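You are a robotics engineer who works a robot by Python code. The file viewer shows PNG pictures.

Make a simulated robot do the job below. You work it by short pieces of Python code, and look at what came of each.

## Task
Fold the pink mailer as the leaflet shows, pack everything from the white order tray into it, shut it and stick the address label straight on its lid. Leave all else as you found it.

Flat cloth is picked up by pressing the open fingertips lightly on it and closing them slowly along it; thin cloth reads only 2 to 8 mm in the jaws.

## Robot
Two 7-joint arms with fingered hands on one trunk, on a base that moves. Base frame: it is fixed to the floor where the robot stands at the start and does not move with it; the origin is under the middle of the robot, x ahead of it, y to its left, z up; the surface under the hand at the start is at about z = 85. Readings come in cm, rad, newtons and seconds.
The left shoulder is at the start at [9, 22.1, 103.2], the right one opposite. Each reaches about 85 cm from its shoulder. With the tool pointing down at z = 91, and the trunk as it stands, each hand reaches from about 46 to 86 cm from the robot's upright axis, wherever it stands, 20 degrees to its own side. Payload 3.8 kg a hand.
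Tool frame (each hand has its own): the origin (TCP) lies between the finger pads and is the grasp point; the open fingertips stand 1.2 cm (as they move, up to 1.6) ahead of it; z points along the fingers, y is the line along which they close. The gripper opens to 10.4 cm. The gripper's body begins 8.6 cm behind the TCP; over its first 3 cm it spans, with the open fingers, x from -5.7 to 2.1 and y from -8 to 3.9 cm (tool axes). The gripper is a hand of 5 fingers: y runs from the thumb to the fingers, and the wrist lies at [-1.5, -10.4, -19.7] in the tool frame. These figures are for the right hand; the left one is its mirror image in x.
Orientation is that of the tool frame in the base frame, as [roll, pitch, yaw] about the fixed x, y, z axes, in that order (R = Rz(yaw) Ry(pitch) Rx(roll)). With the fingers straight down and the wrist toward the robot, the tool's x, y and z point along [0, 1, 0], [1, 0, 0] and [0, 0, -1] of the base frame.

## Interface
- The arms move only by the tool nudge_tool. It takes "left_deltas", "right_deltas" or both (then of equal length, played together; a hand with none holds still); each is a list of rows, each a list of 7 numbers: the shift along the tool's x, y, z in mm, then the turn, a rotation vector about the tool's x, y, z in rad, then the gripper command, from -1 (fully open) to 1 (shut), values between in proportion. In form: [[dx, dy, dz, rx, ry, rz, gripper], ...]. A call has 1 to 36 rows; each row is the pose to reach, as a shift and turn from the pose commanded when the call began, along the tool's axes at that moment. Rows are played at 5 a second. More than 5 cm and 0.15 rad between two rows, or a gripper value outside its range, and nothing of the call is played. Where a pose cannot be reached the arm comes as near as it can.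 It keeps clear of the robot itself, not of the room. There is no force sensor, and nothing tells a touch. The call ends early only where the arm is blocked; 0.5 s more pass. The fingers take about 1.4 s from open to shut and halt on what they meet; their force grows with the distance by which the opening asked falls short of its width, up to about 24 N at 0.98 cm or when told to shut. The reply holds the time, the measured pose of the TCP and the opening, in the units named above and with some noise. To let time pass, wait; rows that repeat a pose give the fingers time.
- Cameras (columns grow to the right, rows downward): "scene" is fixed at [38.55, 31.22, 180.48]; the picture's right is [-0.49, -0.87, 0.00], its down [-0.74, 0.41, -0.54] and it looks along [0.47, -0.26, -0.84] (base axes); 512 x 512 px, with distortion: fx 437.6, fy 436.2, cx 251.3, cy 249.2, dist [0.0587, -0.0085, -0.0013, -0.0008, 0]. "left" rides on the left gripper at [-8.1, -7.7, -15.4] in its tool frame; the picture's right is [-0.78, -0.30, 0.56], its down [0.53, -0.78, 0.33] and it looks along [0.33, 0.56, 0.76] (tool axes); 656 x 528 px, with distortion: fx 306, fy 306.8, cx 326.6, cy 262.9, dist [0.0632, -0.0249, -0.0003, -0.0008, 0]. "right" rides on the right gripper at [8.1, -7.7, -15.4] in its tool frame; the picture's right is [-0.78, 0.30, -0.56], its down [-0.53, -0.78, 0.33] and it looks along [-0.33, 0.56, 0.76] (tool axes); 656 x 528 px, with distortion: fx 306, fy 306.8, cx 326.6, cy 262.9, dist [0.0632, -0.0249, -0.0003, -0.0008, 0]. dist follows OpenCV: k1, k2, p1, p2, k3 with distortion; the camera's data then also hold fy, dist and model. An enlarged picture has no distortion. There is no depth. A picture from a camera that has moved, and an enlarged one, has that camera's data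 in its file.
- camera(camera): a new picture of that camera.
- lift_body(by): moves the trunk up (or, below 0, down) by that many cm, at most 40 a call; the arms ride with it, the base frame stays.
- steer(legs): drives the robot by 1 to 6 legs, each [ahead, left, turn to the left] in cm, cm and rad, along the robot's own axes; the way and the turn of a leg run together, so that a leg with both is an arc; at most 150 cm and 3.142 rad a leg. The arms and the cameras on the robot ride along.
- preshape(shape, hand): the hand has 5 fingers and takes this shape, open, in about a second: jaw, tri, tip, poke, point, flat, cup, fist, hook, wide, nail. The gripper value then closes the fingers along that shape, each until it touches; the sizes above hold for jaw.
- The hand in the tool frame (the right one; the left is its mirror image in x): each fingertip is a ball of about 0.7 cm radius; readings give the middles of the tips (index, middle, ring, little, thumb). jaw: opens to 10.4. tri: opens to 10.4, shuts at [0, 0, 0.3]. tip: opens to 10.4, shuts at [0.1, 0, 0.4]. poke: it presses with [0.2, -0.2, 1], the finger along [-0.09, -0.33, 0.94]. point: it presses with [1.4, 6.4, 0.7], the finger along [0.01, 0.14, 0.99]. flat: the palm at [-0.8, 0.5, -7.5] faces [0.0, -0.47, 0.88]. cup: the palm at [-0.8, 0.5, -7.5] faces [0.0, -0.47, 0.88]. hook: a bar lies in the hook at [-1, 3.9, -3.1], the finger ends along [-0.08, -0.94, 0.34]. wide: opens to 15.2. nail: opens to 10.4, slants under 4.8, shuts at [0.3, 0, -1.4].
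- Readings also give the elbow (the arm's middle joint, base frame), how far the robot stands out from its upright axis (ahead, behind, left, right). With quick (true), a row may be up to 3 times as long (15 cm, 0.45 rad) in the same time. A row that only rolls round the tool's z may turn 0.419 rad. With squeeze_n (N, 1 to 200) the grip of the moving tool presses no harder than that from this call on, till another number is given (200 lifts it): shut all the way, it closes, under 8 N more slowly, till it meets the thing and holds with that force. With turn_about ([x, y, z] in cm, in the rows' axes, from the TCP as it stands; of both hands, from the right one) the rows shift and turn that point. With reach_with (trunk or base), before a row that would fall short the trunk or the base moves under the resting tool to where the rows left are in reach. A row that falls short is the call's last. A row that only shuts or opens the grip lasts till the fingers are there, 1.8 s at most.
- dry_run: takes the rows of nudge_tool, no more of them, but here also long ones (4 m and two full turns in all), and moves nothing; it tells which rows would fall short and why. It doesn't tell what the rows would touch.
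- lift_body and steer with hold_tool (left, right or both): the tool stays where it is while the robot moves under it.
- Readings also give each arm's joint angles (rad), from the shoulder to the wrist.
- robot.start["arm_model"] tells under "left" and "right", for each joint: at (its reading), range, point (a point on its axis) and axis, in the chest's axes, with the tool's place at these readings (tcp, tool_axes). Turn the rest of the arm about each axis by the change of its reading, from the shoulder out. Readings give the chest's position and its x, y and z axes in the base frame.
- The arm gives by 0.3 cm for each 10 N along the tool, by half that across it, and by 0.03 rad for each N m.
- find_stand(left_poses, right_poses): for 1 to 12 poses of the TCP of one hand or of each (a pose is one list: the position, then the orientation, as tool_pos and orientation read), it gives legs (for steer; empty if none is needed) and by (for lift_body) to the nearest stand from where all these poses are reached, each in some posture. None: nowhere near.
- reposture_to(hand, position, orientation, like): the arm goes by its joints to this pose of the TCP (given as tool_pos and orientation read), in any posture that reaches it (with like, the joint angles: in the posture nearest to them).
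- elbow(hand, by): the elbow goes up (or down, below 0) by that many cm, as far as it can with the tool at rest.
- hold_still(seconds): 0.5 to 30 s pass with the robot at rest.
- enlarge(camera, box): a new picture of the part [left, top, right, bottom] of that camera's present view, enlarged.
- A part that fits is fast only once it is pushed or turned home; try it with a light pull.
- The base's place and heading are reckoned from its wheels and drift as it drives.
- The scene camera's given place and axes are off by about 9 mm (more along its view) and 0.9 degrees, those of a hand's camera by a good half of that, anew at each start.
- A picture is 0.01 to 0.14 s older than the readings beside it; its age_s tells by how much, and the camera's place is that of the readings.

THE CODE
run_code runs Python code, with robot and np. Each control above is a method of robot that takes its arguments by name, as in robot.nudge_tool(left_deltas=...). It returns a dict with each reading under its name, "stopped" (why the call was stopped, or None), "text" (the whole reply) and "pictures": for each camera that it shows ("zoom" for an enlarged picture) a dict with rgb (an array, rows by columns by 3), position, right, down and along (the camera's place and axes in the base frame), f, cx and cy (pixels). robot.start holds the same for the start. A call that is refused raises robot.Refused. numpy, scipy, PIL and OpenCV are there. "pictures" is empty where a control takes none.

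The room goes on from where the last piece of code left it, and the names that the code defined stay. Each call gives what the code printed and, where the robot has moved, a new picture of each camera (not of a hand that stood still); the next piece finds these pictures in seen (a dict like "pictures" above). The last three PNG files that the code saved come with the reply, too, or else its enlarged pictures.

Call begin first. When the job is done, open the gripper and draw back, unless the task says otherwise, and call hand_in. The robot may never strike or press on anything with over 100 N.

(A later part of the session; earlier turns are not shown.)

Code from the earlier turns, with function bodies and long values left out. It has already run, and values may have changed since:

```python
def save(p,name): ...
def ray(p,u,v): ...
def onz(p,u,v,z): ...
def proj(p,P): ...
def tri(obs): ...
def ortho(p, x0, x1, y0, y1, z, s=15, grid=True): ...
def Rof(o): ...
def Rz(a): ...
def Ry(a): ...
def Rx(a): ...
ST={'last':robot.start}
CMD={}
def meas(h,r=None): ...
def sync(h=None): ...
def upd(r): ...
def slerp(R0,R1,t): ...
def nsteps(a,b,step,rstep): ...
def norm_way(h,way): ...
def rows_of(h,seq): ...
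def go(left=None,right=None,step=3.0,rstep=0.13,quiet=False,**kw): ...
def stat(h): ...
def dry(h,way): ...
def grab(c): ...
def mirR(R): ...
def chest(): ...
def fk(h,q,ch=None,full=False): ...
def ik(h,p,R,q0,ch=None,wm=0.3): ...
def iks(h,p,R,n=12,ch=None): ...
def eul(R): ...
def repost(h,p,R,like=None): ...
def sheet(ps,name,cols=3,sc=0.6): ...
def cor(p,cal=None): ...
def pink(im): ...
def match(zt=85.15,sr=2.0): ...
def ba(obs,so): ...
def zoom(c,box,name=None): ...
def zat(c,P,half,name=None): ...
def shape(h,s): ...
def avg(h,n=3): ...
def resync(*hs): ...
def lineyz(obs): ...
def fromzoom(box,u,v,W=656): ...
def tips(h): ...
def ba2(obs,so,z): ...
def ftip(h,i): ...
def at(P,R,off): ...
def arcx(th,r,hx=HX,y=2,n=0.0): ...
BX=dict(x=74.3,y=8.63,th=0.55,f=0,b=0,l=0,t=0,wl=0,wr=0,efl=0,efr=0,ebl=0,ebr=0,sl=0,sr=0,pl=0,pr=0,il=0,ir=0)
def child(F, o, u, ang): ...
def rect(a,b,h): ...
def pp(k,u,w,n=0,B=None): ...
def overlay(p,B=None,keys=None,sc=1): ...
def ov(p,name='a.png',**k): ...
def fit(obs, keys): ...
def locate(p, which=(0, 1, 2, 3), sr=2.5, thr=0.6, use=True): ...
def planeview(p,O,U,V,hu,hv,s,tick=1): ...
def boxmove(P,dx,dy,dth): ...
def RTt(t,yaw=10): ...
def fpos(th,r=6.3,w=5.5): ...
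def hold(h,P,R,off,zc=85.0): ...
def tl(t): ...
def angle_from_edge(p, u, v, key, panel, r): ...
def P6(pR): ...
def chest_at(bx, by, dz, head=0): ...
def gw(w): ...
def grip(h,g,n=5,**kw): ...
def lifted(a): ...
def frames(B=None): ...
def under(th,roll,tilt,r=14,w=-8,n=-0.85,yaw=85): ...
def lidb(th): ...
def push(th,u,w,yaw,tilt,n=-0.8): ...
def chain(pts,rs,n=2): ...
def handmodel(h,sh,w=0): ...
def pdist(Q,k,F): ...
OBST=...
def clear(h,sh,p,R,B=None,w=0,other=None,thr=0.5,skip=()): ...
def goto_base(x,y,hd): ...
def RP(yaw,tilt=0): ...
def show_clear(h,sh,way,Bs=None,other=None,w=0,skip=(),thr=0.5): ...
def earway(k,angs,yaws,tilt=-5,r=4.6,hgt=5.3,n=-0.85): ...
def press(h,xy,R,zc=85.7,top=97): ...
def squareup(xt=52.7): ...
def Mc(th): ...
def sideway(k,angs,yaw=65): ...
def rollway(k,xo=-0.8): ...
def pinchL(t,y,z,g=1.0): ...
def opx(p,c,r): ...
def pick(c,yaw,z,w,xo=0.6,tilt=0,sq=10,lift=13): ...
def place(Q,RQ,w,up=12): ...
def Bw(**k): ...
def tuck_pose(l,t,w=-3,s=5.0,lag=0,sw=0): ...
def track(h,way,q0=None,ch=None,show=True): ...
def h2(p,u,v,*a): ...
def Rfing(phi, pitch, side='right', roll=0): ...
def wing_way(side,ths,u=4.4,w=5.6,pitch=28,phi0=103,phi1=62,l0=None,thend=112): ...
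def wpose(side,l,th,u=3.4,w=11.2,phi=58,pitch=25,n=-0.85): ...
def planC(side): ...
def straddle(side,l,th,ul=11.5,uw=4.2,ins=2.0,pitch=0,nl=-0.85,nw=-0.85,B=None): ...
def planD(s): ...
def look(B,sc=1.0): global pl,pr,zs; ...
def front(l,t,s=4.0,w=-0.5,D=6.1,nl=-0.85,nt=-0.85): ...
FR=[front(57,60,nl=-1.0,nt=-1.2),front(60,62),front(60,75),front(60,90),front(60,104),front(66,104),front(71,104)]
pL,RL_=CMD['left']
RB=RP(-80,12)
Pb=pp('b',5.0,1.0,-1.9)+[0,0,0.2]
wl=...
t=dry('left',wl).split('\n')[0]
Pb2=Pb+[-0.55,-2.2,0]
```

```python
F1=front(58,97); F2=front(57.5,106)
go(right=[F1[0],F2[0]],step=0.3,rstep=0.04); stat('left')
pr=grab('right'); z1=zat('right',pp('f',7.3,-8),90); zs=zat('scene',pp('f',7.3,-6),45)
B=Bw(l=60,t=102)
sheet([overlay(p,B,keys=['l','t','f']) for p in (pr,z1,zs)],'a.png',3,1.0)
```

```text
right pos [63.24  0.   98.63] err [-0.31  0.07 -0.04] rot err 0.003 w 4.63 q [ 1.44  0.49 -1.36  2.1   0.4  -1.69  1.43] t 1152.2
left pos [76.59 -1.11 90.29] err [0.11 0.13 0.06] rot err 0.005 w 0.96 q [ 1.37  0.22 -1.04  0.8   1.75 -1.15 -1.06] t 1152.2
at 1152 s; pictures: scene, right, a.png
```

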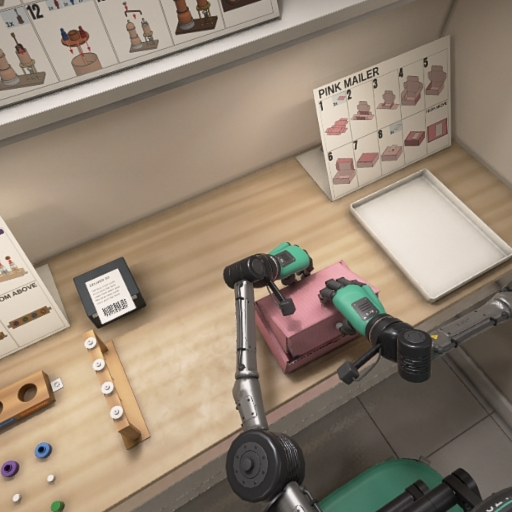

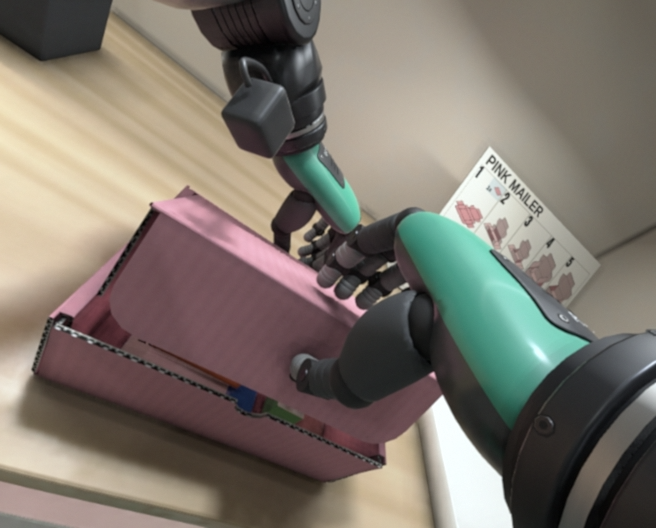

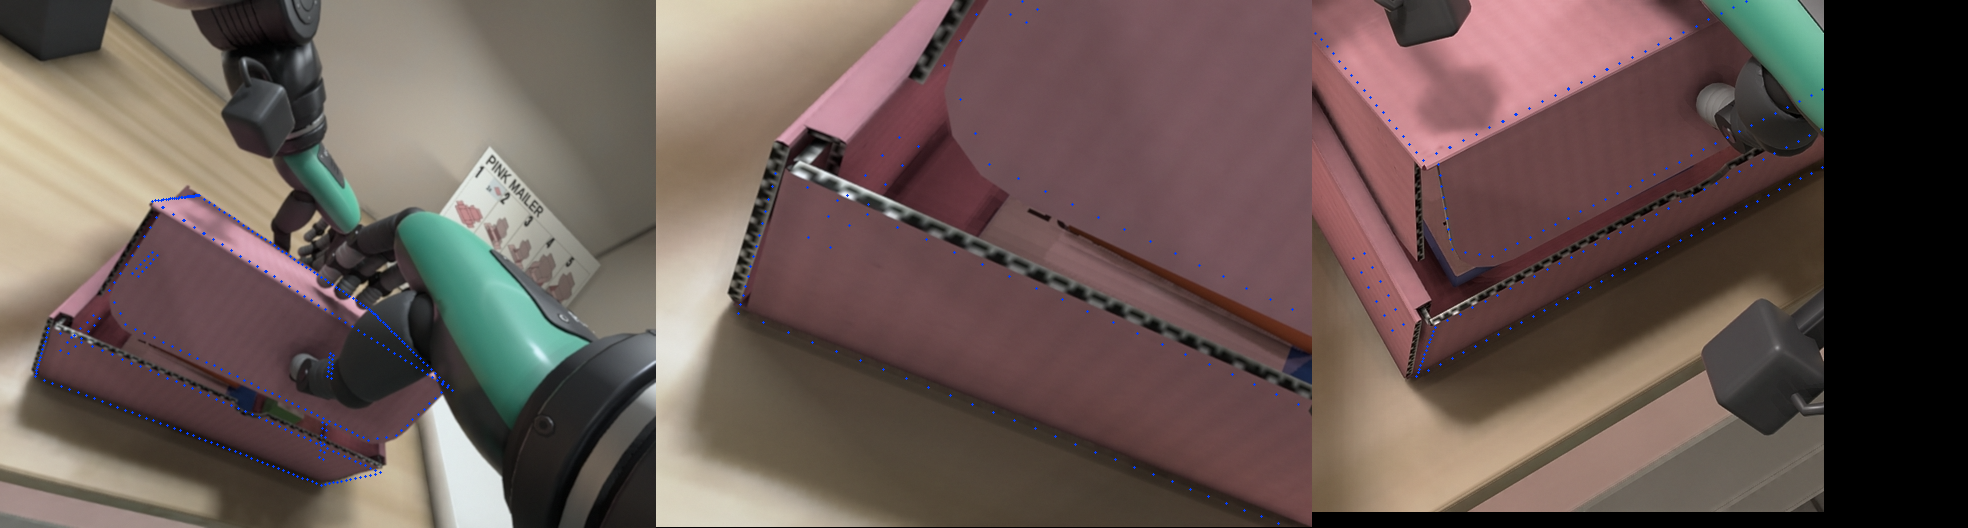

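```python
B0=dict(BX); BX.update(l=61,t=102)
obs=[(pr,154,204,'l',15,10.77),(pr,384,466,'f',7.33,11.53),(z1,139,166,'f',7.33,-11.53),(z1,82,306,'base',-7.63,11.77),(z1,356,195,'t',6.73,8.8),(pr,380,442,'t',6.73,-8.8),(pr,187,186,'sl',7.4,-7.75),
(zs,112,166,'l',15,10.77),(zs,120,322,'f',7.33,-11.53),(zs,98,378,'base',-7.63,11.77),(zs,168,270,'t',6.73,8.8)]
fit(obs,['x','y','th','f','b','l','t'])
H=pp('l',0,0); print('tip',np.linalg.norm(pp('t',6.73,0,-0.15)-H),'wall inner',np.linalg.norm(pp('f',7.33,0,0.15)-H),pp('t',6.73,0,-0.15),pp('f',7.33,0,0.15))
sheet([overlay(p,keys=['l','t','f']) for p in (pr,z1,zs)],'a.png',3,1.0)
```

```text
{'x': 67.5, 'y': 0.16, 'th': -1.4, 'f': 87.68, 'b': 86.4, 'l': 63.69, 't': 99.35} res [ -1.4   5.7  -2.    0.3   3.1   3.2   2.1   2.7 -18.8 -12.5 -14.4  -1.6   1.7   1.3   2.7  -4.    5.   -3.5   4.7  -4.   16.6 -11.9]
tip 15.554685045993978 wall inner 15.863959744324864 [60.09  0.34 93.59] [59.73  0.35 92.43]
at 1152 s; pictures: a.png
```

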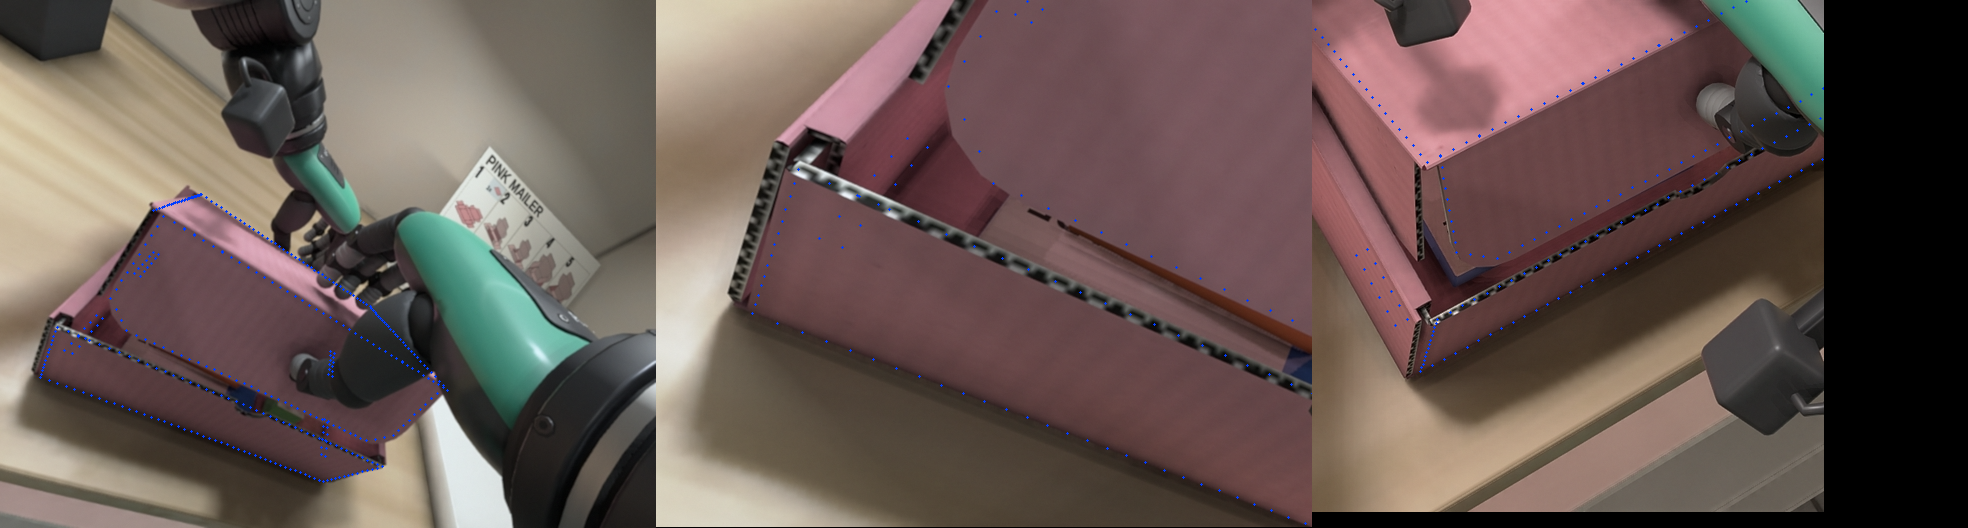

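```python
BF=dict(BX); BX.update(B0)
F3=front(63,106.5); F4=front(69,105)
print(dry('right',[F3[0],F4[0]]).split('\n')[0])
go(right=[F3[0],F4[0]],step=0.3,rstep=0.04); stat('left')
pr=grab('right'); z1=zat('right',pp('f',7.3,-8),90); zs=zat('scene',pp('f',7.3,-6),45)
sheet([z1,zs],'a.png',2,1.0)
```

```text
every row is in reach
right pos [62.19 -0.01 96.25] err [-0.27  0.02 -0.  ] rot err 0.009 w 4.63 q [ 1.38  0.52 -1.52  2.18  0.09 -1.7   1.55] t 1154.9
left pos [76.64 -1.1  90.3 ] err [0.16 0.14 0.07] rot err 0.007 w 0.89 q [ 1.37  0.22 -1.04  0.8   1.75 -1.15 -1.06] t 1154.9
at 1155 s; pictures: scene, right, a.png
```

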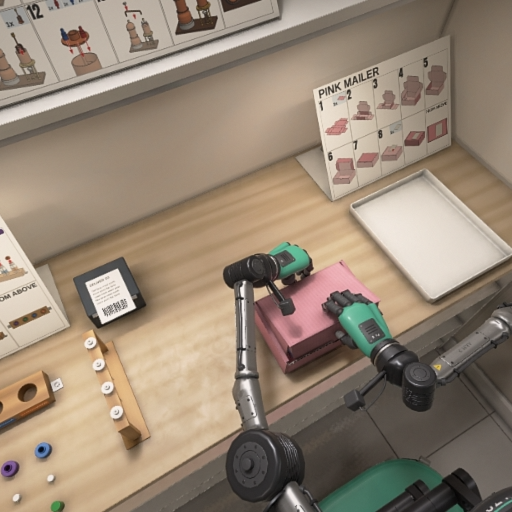

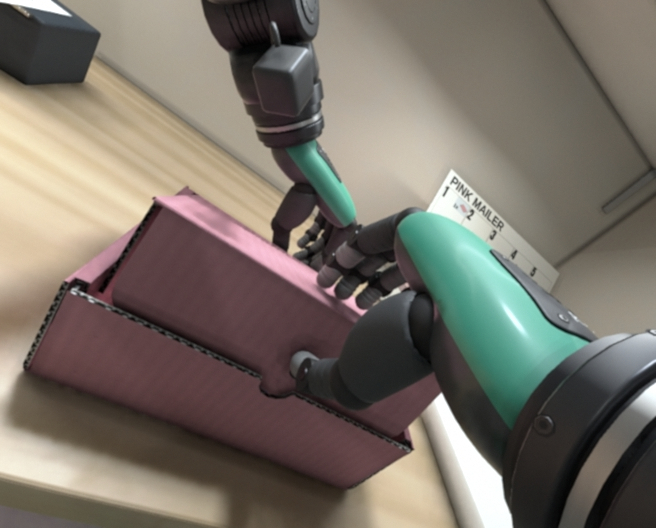

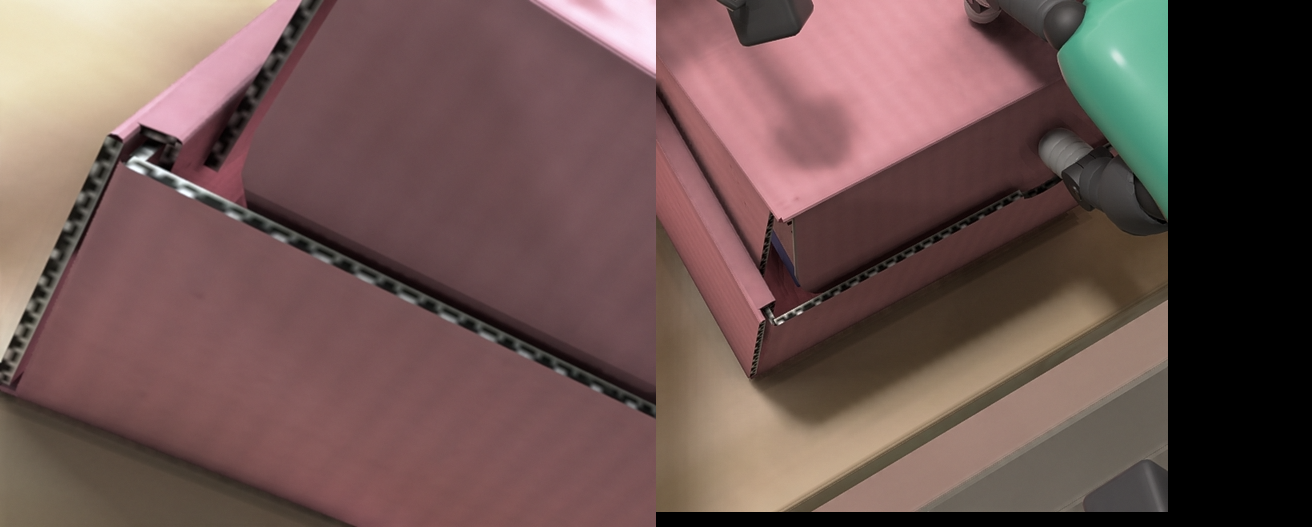

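```python
BX.update(x=67.4,y=0.2,th=-1.6,f=87.7,b=88)
def lidpress(l,ins=2.4,tilt=24,w=-0.3,op=4.6,n=-0.85):
    B=Bw(l=l,t=96); R=RP(BX['th'],tilt); return at(pp('l',15-ins,w,n,B),R,[0,0.7+op/2,0.38]),B
LP=[lidpress(70,tilt=27),lidpress(78),lidpress(86),lidpress(90)]
for x,B in LP: print(x[0],clear('right','jaw',*x,B=B,w=4.6,other=('left','jaw')+meas('left')+(1,),thr=0.6))
print(dry('right',[x[0] for x in LP]).split('\n')[0])
go(right=[x[0] for x in LP[:3]],step=0.35,rstep=0.04)
pr=grab('right'); z1=zat('right',pp('f',7.3,-8),90); zs=zat('scene',pp('f',7.3,-6),45)
sheet([z1,zs],'a.png',2,1.0)
```

```text
[61.07  0.08 96.85] ['index-l 0.1', 'middle-l 0.1', 'ring-l 0.3']
[60.36  0.1  95.37] ['index-l 0.1', 'middle-l 0.1', 'ring-l 0.3']
[59.94  0.11 93.65] ['index-l 0.1', 'middle-l 0.1', 'ring-l 0.3']
[59.82  0.11 92.78] ['index-l 0.1', 'middle-l 0.1', 'ring-l 0.4']
every row is in reach
right pos [59.79  0.06 93.69] err [-0.15 -0.05  0.04] rot err 0.005 w 4.5 q [ 1.33  0.51 -1.51  2.2   0.16 -1.72  1.55] t 1158.4
at 1158 s; pictures: scene, right, a.png
```

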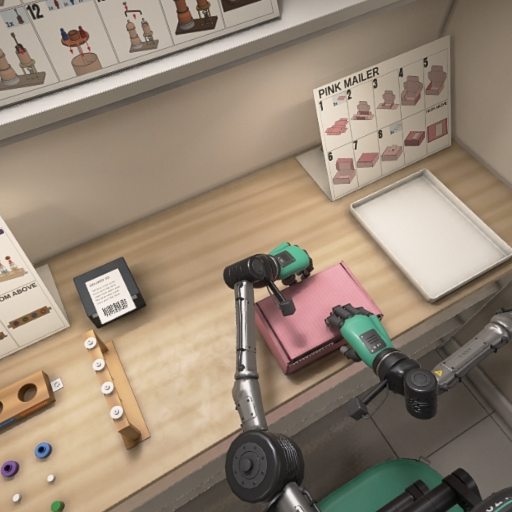

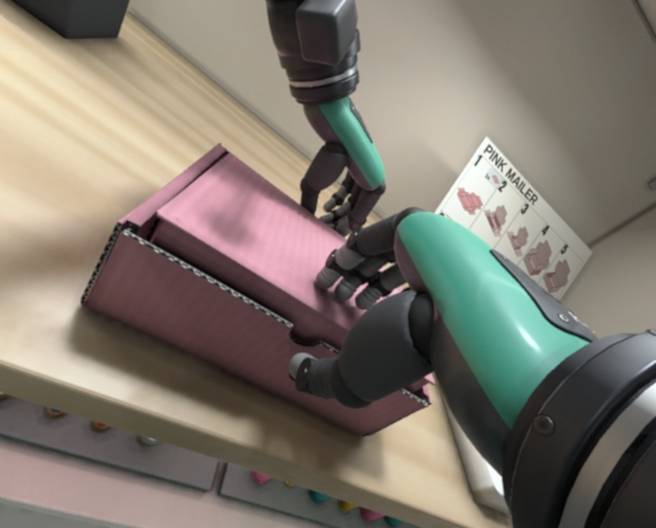

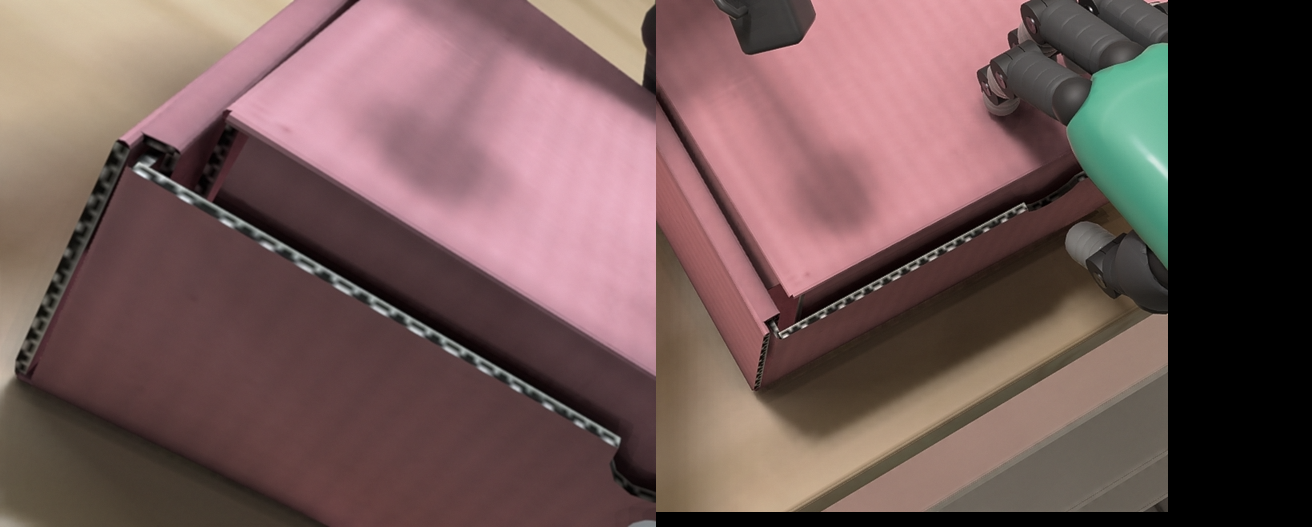

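```python
ims=[]
for l in (90,92,93.5,95):
    go(right=[lidpress(l)[0]],step=0.3); print(l,tips('right')[:2,2].round(2))
    ims.append(zat('right',pp('f',7.3,-8),90))
sheet(ims,'a.png',2,0.9)
```

```text
right pos [59.64  0.17 92.82] err [-0.18  0.06  0.04] rot err 0.004 w 4.48 q [ 1.34  0.51 -1.54  2.2   0.15 -1.71  1.57] t 1159.3
90 [93.62 93.66]
right pos [59.6   0.12 92.44] err [-0.18  0.01  0.1 ] rot err 0.004 w 4.53 q [ 1.33  0.52 -1.54  2.2   0.14 -1.71  1.58] t 1160.2
92 [93.24 93.44]
right pos [59.58  0.24 92.06] err [-0.19  0.13  0.05] rot err 0.005 w 4.5 q [ 1.33  0.51 -1.55  2.19  0.13 -1.71  1.58] t 1161.1
93.5 [92.87 92.89]
right pos [59.56  0.14 92.04] err [-0.2   0.03  0.36] rot err 0.009 w 4.57 q [ 1.33  0.51 -1.55  2.19  0.12 -1.71  1.58] t 1162.0
95 [92.86 92.87]
at 1162 s; pictures: scene, right, a.png
```

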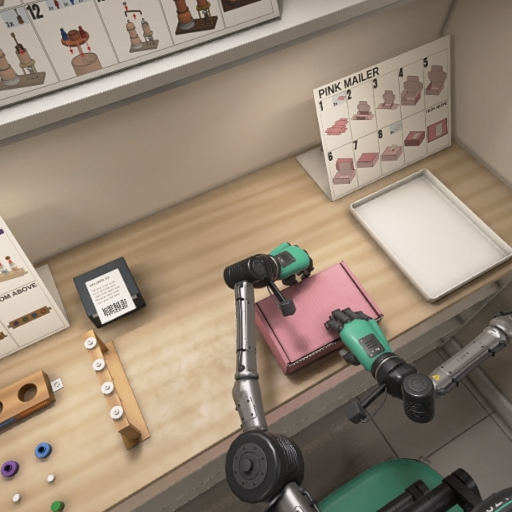

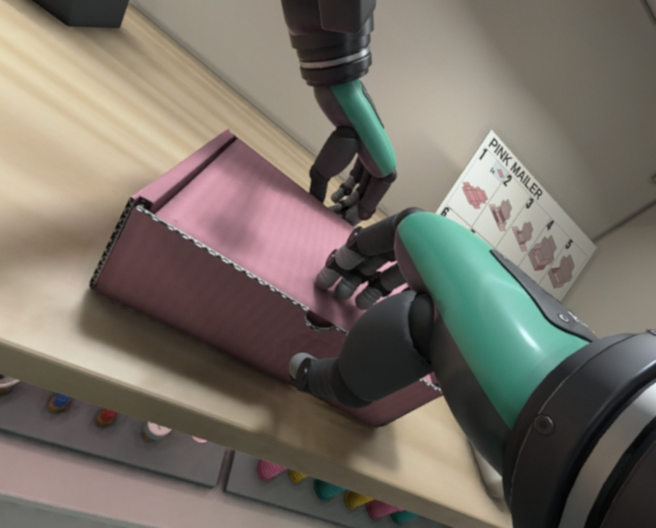

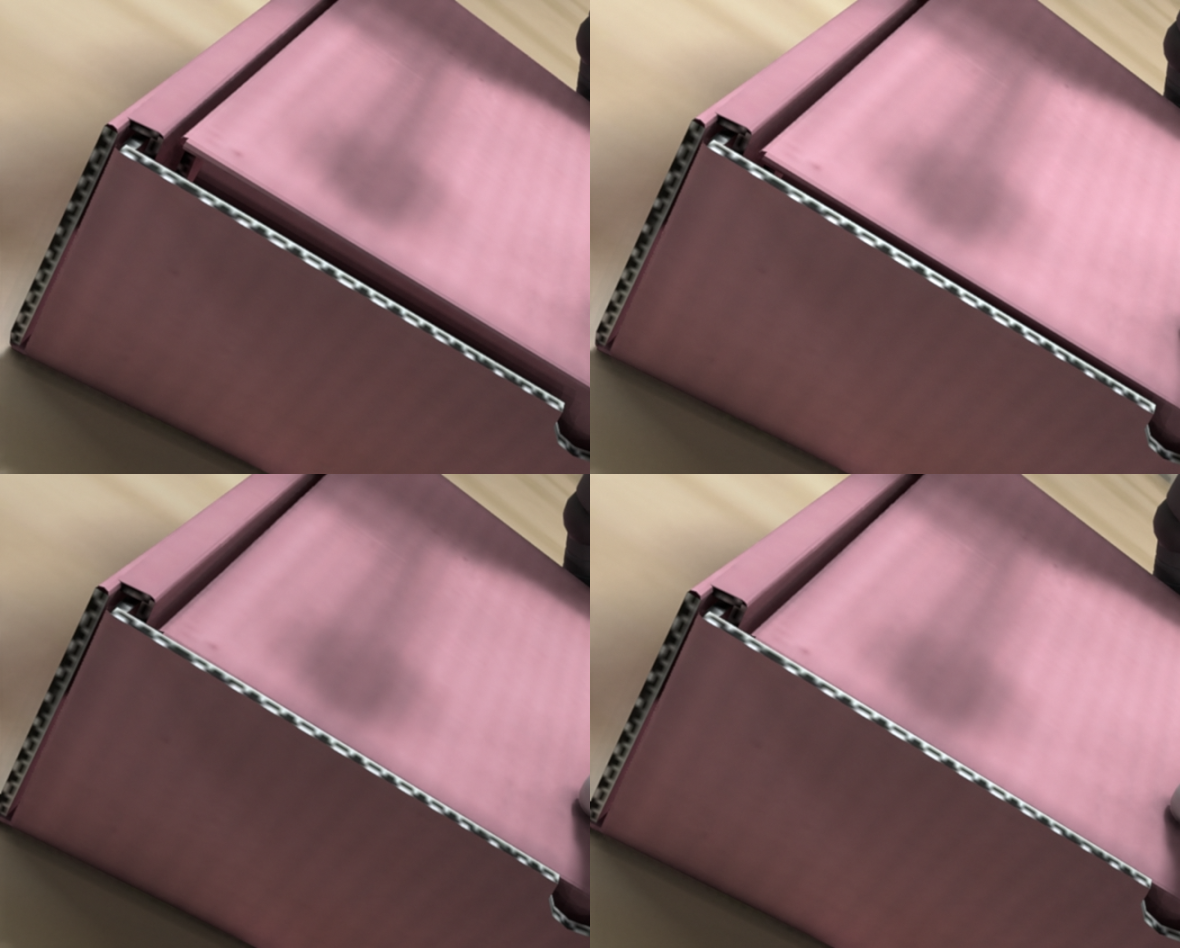

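```python
ims=[]
p,R=CMD['right']
go(right=[(p+[0,0,1.6],R)],step=0.3); ims.append(zat('right',pp('f',7.3,-8),90))
upd(robot.hold_still(seconds=10)); ims.append(zat('right',pp('f',7.3,-8),90))
sheet(ims,'a.png',2,1)
```

```text
right pos [59.72  0.22 93.22] err [-0.04  0.11 -0.06] rot err 0.005 w 4.45 q [ 1.34  0.51 -1.52  2.2   0.16 -1.72  1.56] t 1163.6
at 1174 s; pictures: scene, right, a.png
```

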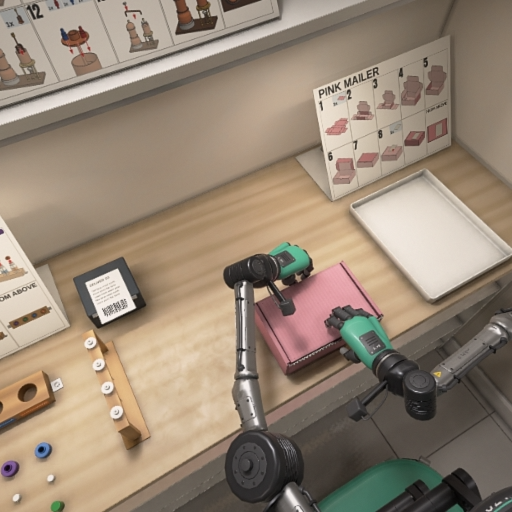

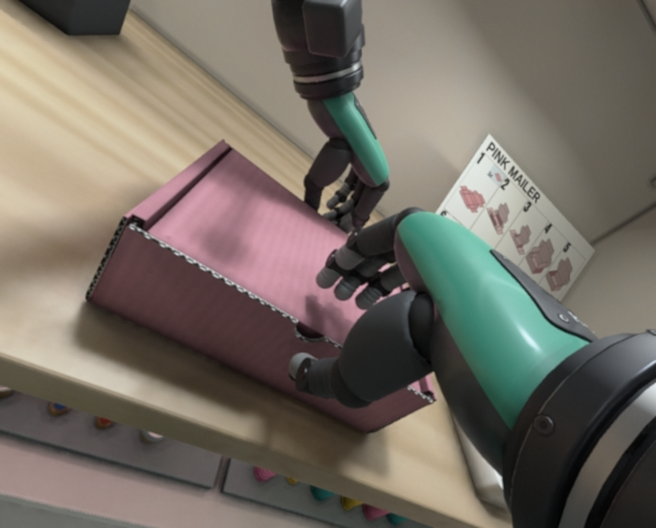

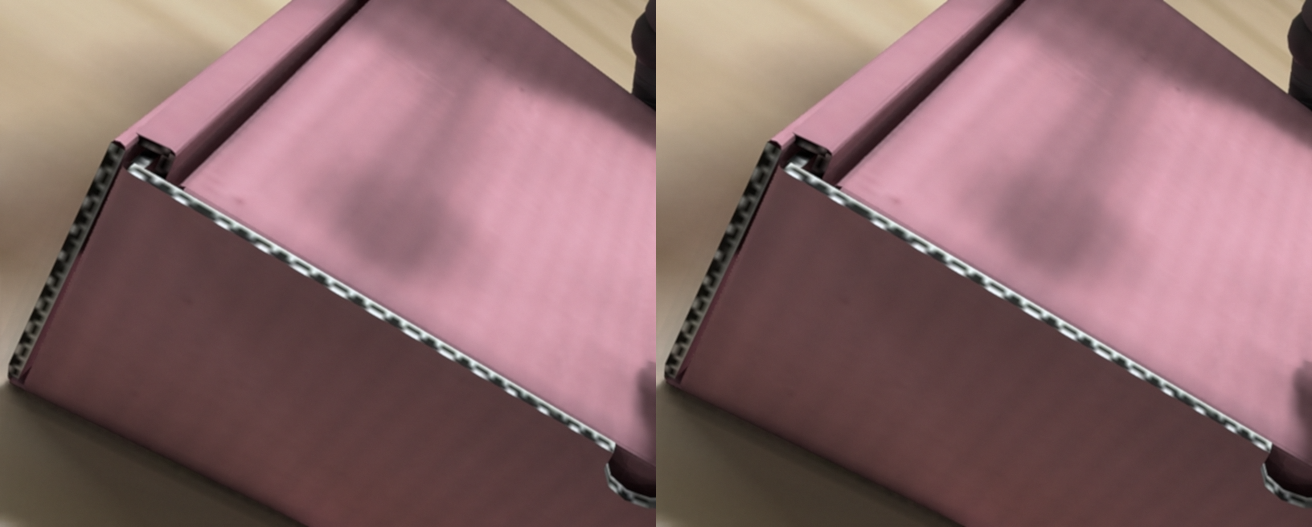

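```python
BX.update(l=93,t=90,wl=90,wr=90)
p,R=CMD['right']; pL,RL_=CMD['left']
wl=[(pL+[0.8,0,1],RL_),(pL+[0.6,1,10],RL_),(np.array([68,12,106.]),RP(-60,15)),(np.array([68,22,108.]),RP(-10,25))]
wr=[(p+[-1,0,6],R),(np.array([57,-14,104.]),RP(15,20))]
print(dry('left',wl).split('\n')[0],dry('right',wr).split('\n')[0])
go(right=wr,step=2); go(left=wl,step=2); resync('left','right')
pl=grab('left'); z1=zoom('scene',[68,250,153,335]); z2=zat('left',[90,38,92],70)
sheet([z1,z2],'a.png',2,1.3)
```

```text
every row is in reach right hand would fall short: row 2 (row 2: joint 4 at its end (1 is at the shoulder); short by 4.0 cm and 0.07 rad; the last pose is in reach with the trunk moved by 5.0 cm; with reach_with the robot looks for a place from which the rows are in reach)
SHORT: ['right hand out of reach, approached as far as the arm can: row 11 (row 11: joint 4 at its end (1 is at the shoulder); short by 2.1 cm and 0.035 rad)']
STOPPED: None
right pos [ 57.57 -10.35 102.84] err [0. 0. 0.] rot err 0.000 w 4.45 q [ 1.4   1.08 -1.18  2.51  0.64 -1.37  1.22] t 1176.3
left pos [ 68.09  22.43 108.03] err [0.09 0.43 0.03] rot err 0.004 w 0.84 q [ 1.3   1.26 -0.92  2.17  0.89 -1.03  0.81] t 1181.2
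at 1183 s; pictures: scene, right, left, a.png
```

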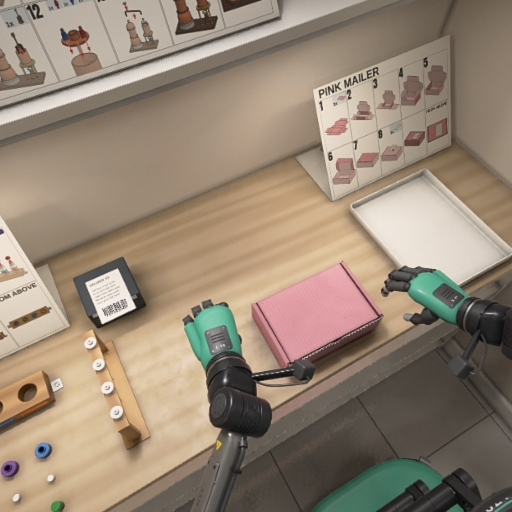

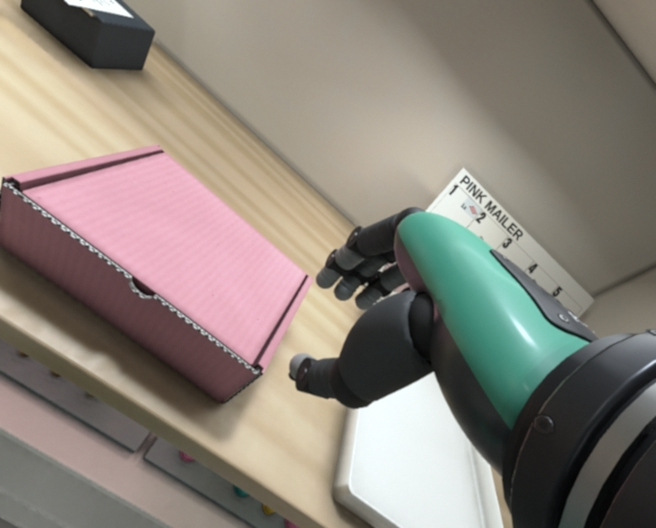

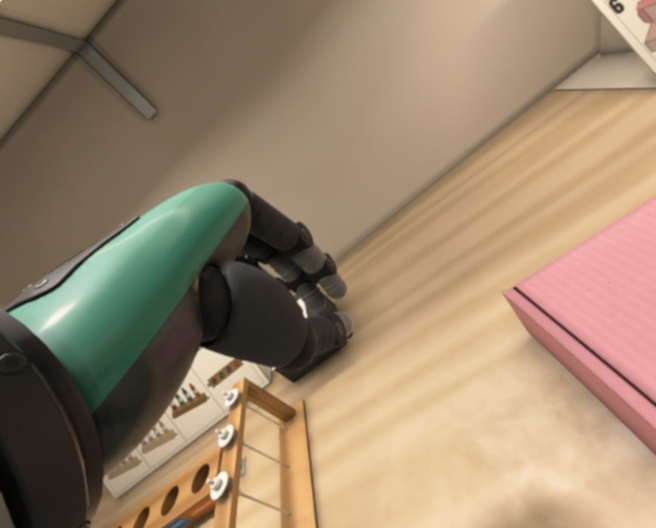

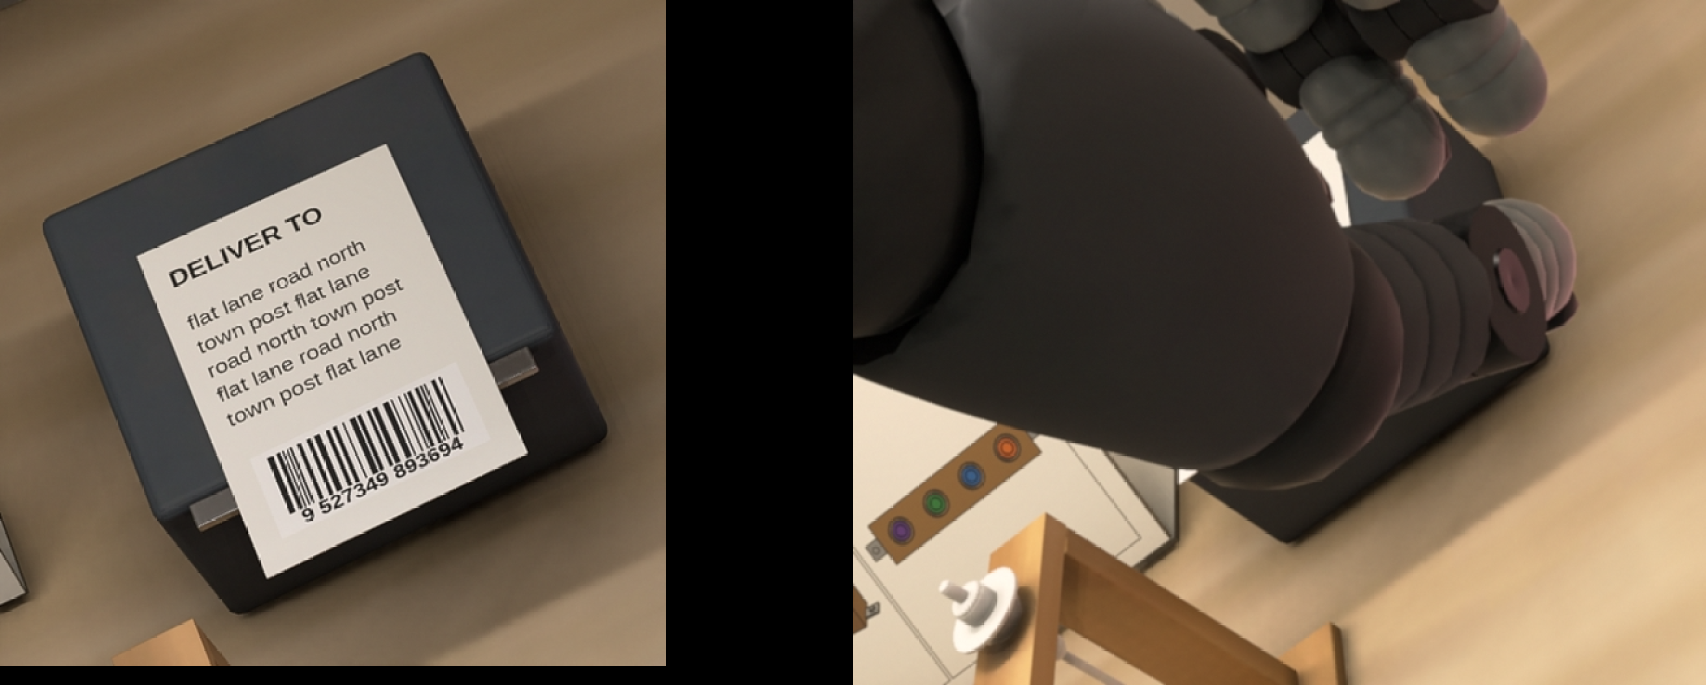

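```python
p,R=CMD['right']; w=[(p+[3,-10,2],RP(40,15))]; t=dry('right',w).split('\n')[0]; print(t)
if 'every' in t: go(right=w)
goto_base(19,8,0); resync('left','right'); stat('left'); stat('right')
Rv=Rfing(-65,32,'left')
V=[(np.array([70,26,106.]),Rv),(np.array([74,21,101.]),Rv)]
show_clear('left','jaw',V,w=1,thr=1); track('left',V)
```

```text
every row is in reach
right pos [ 60.27 -20.05 104.54] err [-0.27  0.32 -0.32] rot err 0.005 w 4.45 q [ 1.4   1.43 -1.05  2.18  1.61 -0.86  0.06] t 1184.4
[19.24, 8.22, -0.004] None
left pos [ 74.94  30.29 108.08] err [ 0.    0.01 -0.  ] rot err 0.000 w 0.84 q [ 1.3   1.26 -0.92  2.17  0.89 -1.03  0.81] t 1187.8
right pos [ 67.09 -12.03 104.62] err [0.01 0.   0.  ] rot err 0.000 w 4.45 q [ 1.4   1.44 -1.05  2.18  1.61 -0.86  0.06] t 1187.8
   [ 0.3   1.05 -0.01  2.34  0.91 -0.97  1.58] e 0.00 m 0.18 [ 30.  56. 101.]
   [ 0.44  0.75 -0.27  2.21  0.64 -1.02  1.52] e 0.00 m 0.31 [34. 50. 95.]
at 1188 s; pictures: scene, right, left
```

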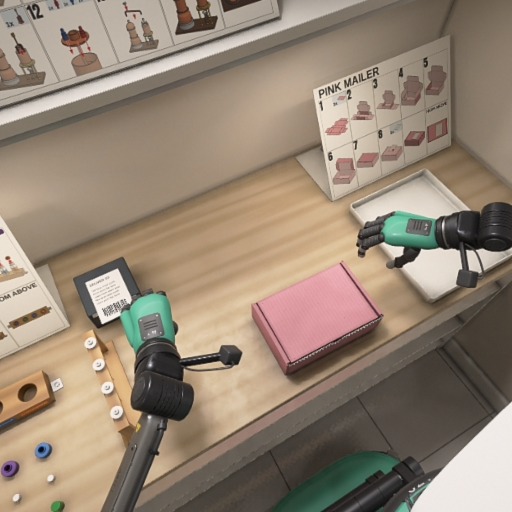

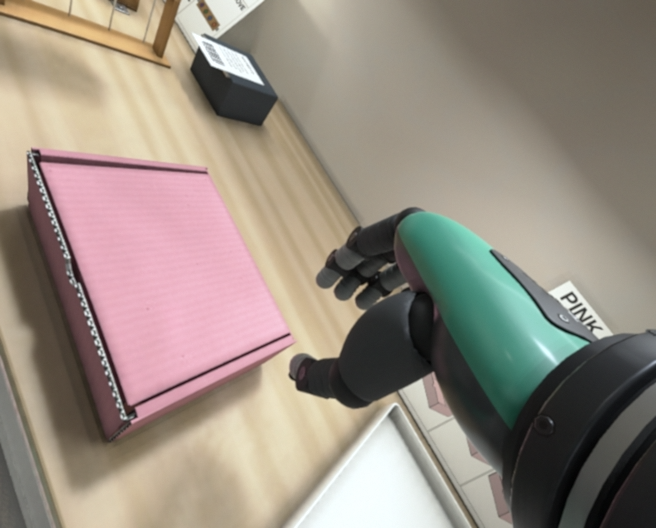

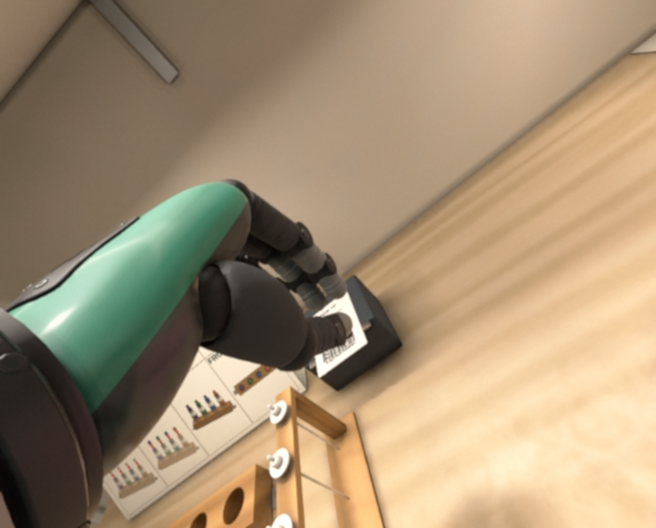

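```python
VL=[(np.array([79,45,111.]),RP(-5,15))]; VR=[(np.array([74,0,104.]),RP(45,20)),(np.array([86,16,100.]),RP(40,25))]
show_clear('left','jaw',VL,w=1,thr=1); show_clear('right','jaw',VR,w=4.5,thr=1,other=('left','jaw')+VL[0]+(1,))
go(left=VL,step=2); go(right=VR,step=2); resync('left','right')
pl=grab('left'); pr=grab('right'); zl=zat('left',[92,38.3,92],75); zr=zat('right',[92,38.3,91],80); zs=zoom('scene',[68,250,153,335])
save(zl,'a.png'); save(zr,'b.png'); save(zs,'c.png')
```

```text
left pos [ 79.06  45.18 111.06] err [0.06 0.18 0.06] rot err 0.008 w 0.84 q [ 1.4   1.24 -0.84  1.7   1.25 -1.15  0.32] t 1189.7
right pos [85.93 15.98 99.78] err [-0.07 -0.02 -0.22] rot err 0.007 w 4.45 q [ 1.44  0.34 -1.24  1.36  0.93 -0.71  0.38] t 1194.0
at 1195 s; pictures: scene, right, left, a.png, b.png, c.png
```

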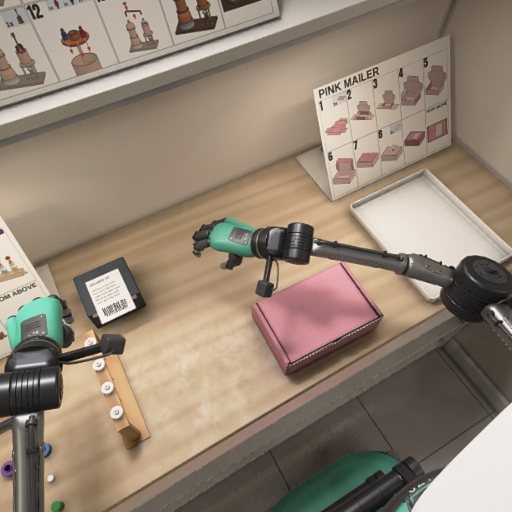

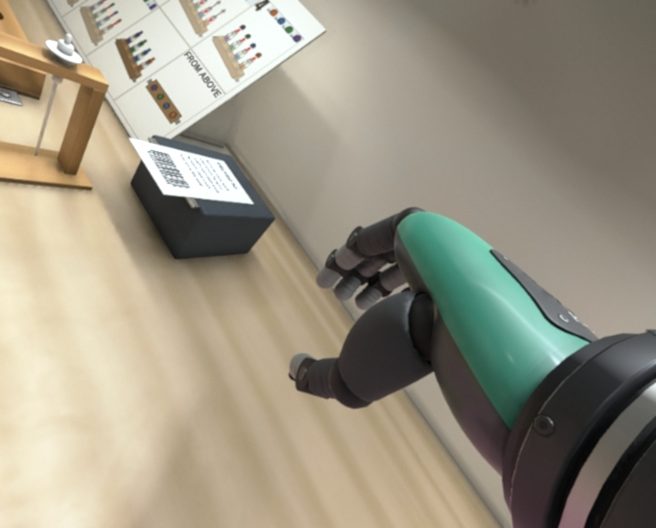

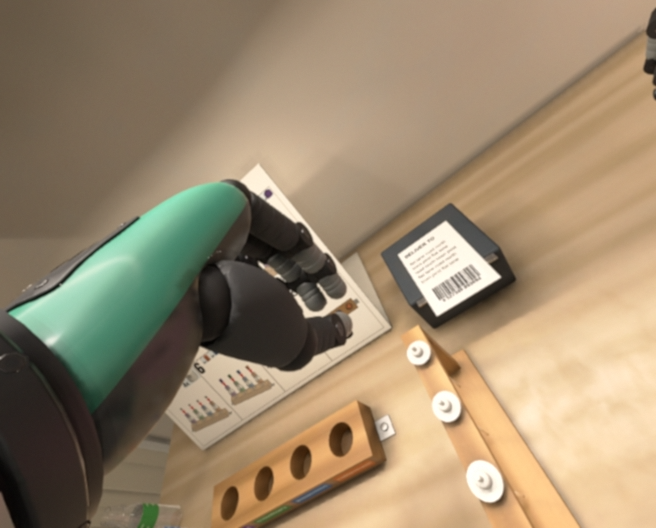

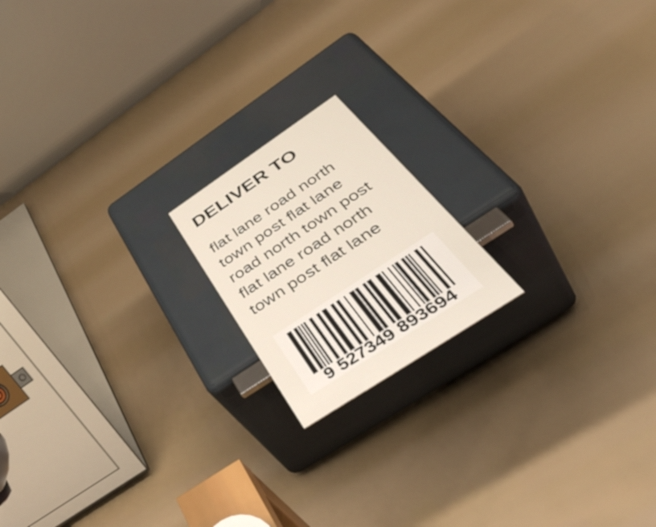

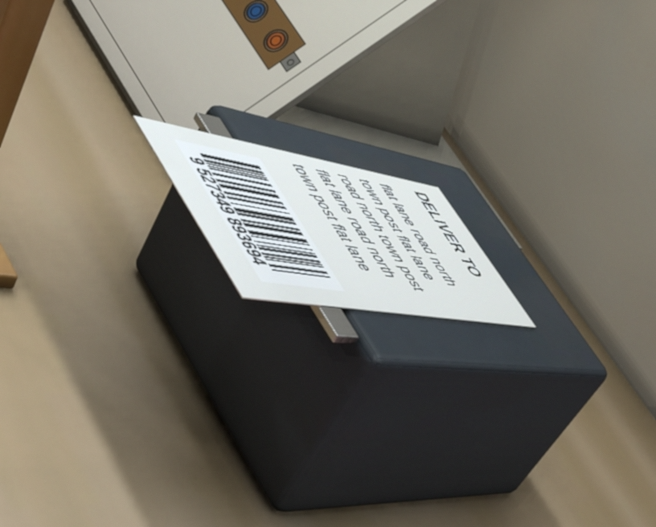

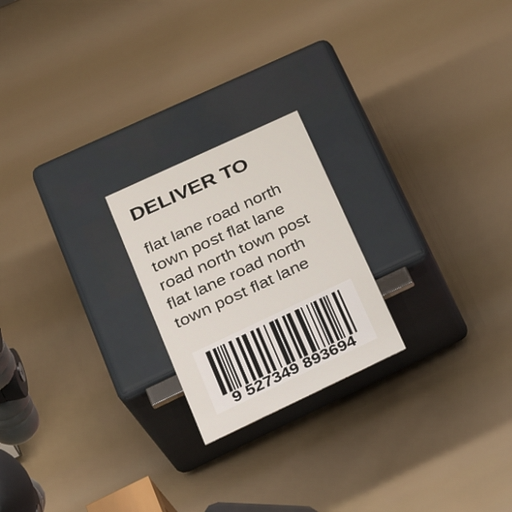

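```python
cl,cr_,cs=cor(zl),cor(zr),cor(zs)
PTS={'NL':[(304,429),(133.5,116),(205,445)],'NR':[(524,292),(242,298),(405,349.5)],'FR':[(335.5,95),(535.5,326),(298,110.5)],'FL':[(169,213),(437,186),(105,196.5)],
'barR':[(513,225),(333,339),(413,284)],'barL':[(244,394),(195,114),(153,405)]}
LAB={}
for k,(a,b,c) in PTS.items():
    X,r=tri([(cl,*a),(cr_,*b)]); X3,r3=tri([(cl,*a),(cr_,*b),(cs,*c)]); LAB[k]=X; print(k,X.round(2),r,X3.round(2),r3)
print(np.linalg.norm(LAB['NL']-LAB['NR']),np.linalg.norm(LAB['FR']-LAB['NR']),np.degrees(np.arctan2(*(LAB['FR']+LAB['FL']-LAB['NR']-LAB['NL'])[[1,0]])))
print('post top right',tri([(cor(pl),418,325),(cor(pr),109,86)]),'base corner',tri([(cor(pl),463,349),(cor(pr),92,186)]))
print('disp bottom front right',tri([(cl,574,304),(cr_,278,510)]))
```

```text
NL [86.83 42.06 92.48] [0.03, 0.03] [86.81 42.22 92.35] [0.16, 0.14, 0.26]
NR [86.86 34.45 92.49] [0.02, 0.02] [86.83 34.61 92.39] [0.17, 0.13, 0.28]
FR [98.16 34.5  92.57] [0.04, 0.04] [98.12 34.63 92.53] [0.12, 0.16, 0.27]
FL [98.1  42.06 92.59] [0.02, 0.02] [98.12 42.25 92.48] [0.17, 0.13, 0.28]
barR [89.22 33.29 92.28] [0.03, 0.03] [89.22 33.43 92.2 ] [0.14, 0.12, 0.24]
barL [89.18 43.15 92.39] [0.0, 0.0] [89.21 43.35 92.25] [0.19, 0.09, 0.26]
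7.609818398270959 11.306234302959007 0.13182780567142485
post top right (array([84.78, 43.72, 96.01]), [0.0, 0.0]) base corner (array([85.63, 42.29, 85.59]), [0.02, 0.02])
disp bottom front right (array([90.26, 32.49, 85.03]), [0.08, 0.08])
at 1195 s; pictures: none, as the robot has not moved
```

```python
OBST['rack']=((61.5,42.8,85),(85.7,47.5,100)); OBST['disp']=((89.9,32.5,85),(102,44.5,92.4))
def RLab(tilt,sw=12,yaw=0): return RP(yaw,tilt)@Ry(sw)
RG=RLab(63); print(RG[:,2].round(2))
G=np.array([88.2,37.9,92.7])
app=[(np.array([76,36,110.]),RP(0,30)),(np.array([78,33,102.]),RG),(G+[-7,-1.8,1],RG),(G+[-3,-0.7,0],RG),(G,RG)]
for x in app: print(clear('left','jaw',*x,w=2.5,thr=2.0), (x[0]+x[1]@[1.5,-10.4,-19.7]).round(1))
track('left',app); print(dry('left',app).split('\n')[0])
ch=chest()
for b in ((19,8),(14,-4),(10,-8),(10,0)):
    ch2=(ch[0]+[b[0]-19.24,b[1]-8.22,0],ch[1]); print(b)
    track('left',[(np.array([63.4,-0.3,94.3]),RG)],q0=[0.3,0.3,-0.3,2,0,-1,0],ch=ch2)
    track('right',[at([71.5,0,93.2],RP(60,10),[0,0,0.4])],q0=[1.4,0.7,-1.3,1.7,1.5,-1.2,-0.4],ch=ch2)
```

```text
[ 0.87  0.21 -0.44]
[] [ 57.1  37.5 121.9]
[] [ 55.8  30.4 101.6]
[] [59.  33.5 93.3]
['little-RACK 1.0'] [63.  34.6 92.3]
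['index-DISP 1.2', 'middle-DISP 1.4', 'little-RACK 0.7', 'palm-RACK 1.5'] [66.  35.3 92.3]
   [ 1.31  1.35 -0.93  2.17  0.76 -1.03  0.95] e 0.00 m 0.34 [ 33.  58. 113.]
   [ 0.5   0.99 -0.67  2.17 -0.72 -1.02  1.45] e 0.01 m 0.34 [33. 54. 99.]
   [ 0.27  0.74 -0.46  1.89 -1.04 -0.73  1.57] e 0.00 m 0.62 [30. 49. 93.]
   [ 0.3   0.48 -0.26  1.71 -1.15 -0.47  1.48] e 0.00 m 0.80 [31. 43. 90.]
   [ 0.4   0.46 -0.29  1.58 -1.18 -0.44  1.53] e 0.00 m 0.86 [34. 43. 90.]
every row is in reach
(19, 8)
   [ 0.31 -0.01 -1.18  1.82 -1.53 -1.35  1.19] e 0.00 m 0.39 [30. 27. 86.]
   [ 1.13  0.86 -0.98  1.85  1.43 -0.99 -0.25] e 0.00 m 0.67 [ 42. -35. 105.]
(14, -4)
   [ 0.22  0.27 -0.91  2.06 -1.39 -1.13  1.21] e 0.00 m 0.46 [23. 24. 86.]
   [ 1.3   0.47 -1.13  1.52  1.29 -0.97 -0.14] e 0.00 m 0.87 [ 44. -37. 105.]
(10, -8)
   [ 0.26  0.34 -0.8   2.03 -1.28 -1.05  1.25] e 0.00 m 0.48 [21. 22. 87.]
   [ 1.38  0.27 -1.17  1.23  1.34 -0.94 -0.24] e 0.00 m 0.68 [ 43. -35. 107.]
(10, 0)
   [ 0.42  0.18 -0.99  1.86 -1.32 -1.2   1.24] e 0.00 m 0.58 [25. 25. 87.]
   [ 1.3   0.46 -1.06  1.36  1.39 -1.   -0.34] e 0.00 m 0.86 [ 40. -33. 105.]
at 1195 s; pictures: scene
```

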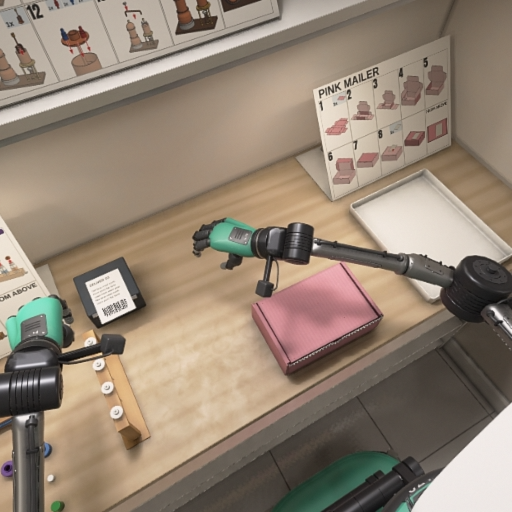

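```python
go(right=[(np.array([87,13,99.]),RP(42,28))],quiet=True)
for x in app: print(clear('left','jaw',*x,w=2.5,thr=0.3,other=('right','jaw')+meas('right')+(4.5,)))
go(left=app[:1],step=2); shape('left','tri'); grip('left',gw(2.6),n=4)
go(left=app[1:3],step=1.5,rstep=0.08); resync('left','right'); go(left=app[3:4],step=1)
print(tips('left').round(2), ST['last']['left_elbow'])
zl=zat('left',[87,38,92.5],90); zr=zat('right',[86,38,92],80); zs=zat('scene',[80,38,92],70)
sheet([zl,zr,zs],'a.png',3,1)
```

```text
[]
[]
[]
['little-RACK 1.0']
['index-DISP 1.2', 'middle-DISP 1.4', 'little-RACK 0.7', 'palm-RACK 1.5']
left pos [ 75.98  36.08 109.8 ] err [-0.02  0.08 -0.2 ] rot err 0.007 w 0.84 q [ 1.24  1.33 -0.86  2.17  0.74 -1.04  0.94] t 1197.9
left tri 9.79 [[-0.82, 5.74, 0.31], [0.88, 5.64, 0.53], [2.53, -0.71, -5.26], [3.69, -0.78, -5.81], [0.0, -5.93, 0.22]] None
left width 2.69 [[-0.83, 1.97, 0.41], [0.9, 2.14, 0.41], [2.46, -0.67, -5.5], [3.58, -0.81, -6.15], [-0.01, -2.09, 0.31]]
left pos [81.42 36.14 93.39] err [ 0.22  0.04 -0.31] rot err 0.006 w 2.69 q [ 0.83  1.06 -1.2   1.88 -0.89 -1.07  1.88] t 1205.7
left pos [84.98 37.15 92.69] err [-0.22 -0.05 -0.01] rot err 0.007 w 2.69 q [ 0.86  0.98 -1.18  1.72 -0.91 -0.98  1.92] t 1208.7
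[[86.39 36.42 94.18]
 [86.02 38.14 94.3 ]
 [79.43 38.38 94.79]
 [78.59 39.34 95.07]
 [84.3  37.21 90.69]] [37.4, 52.9, 101.9]
at 1209 s; pictures: scene, right, left, a.png
```

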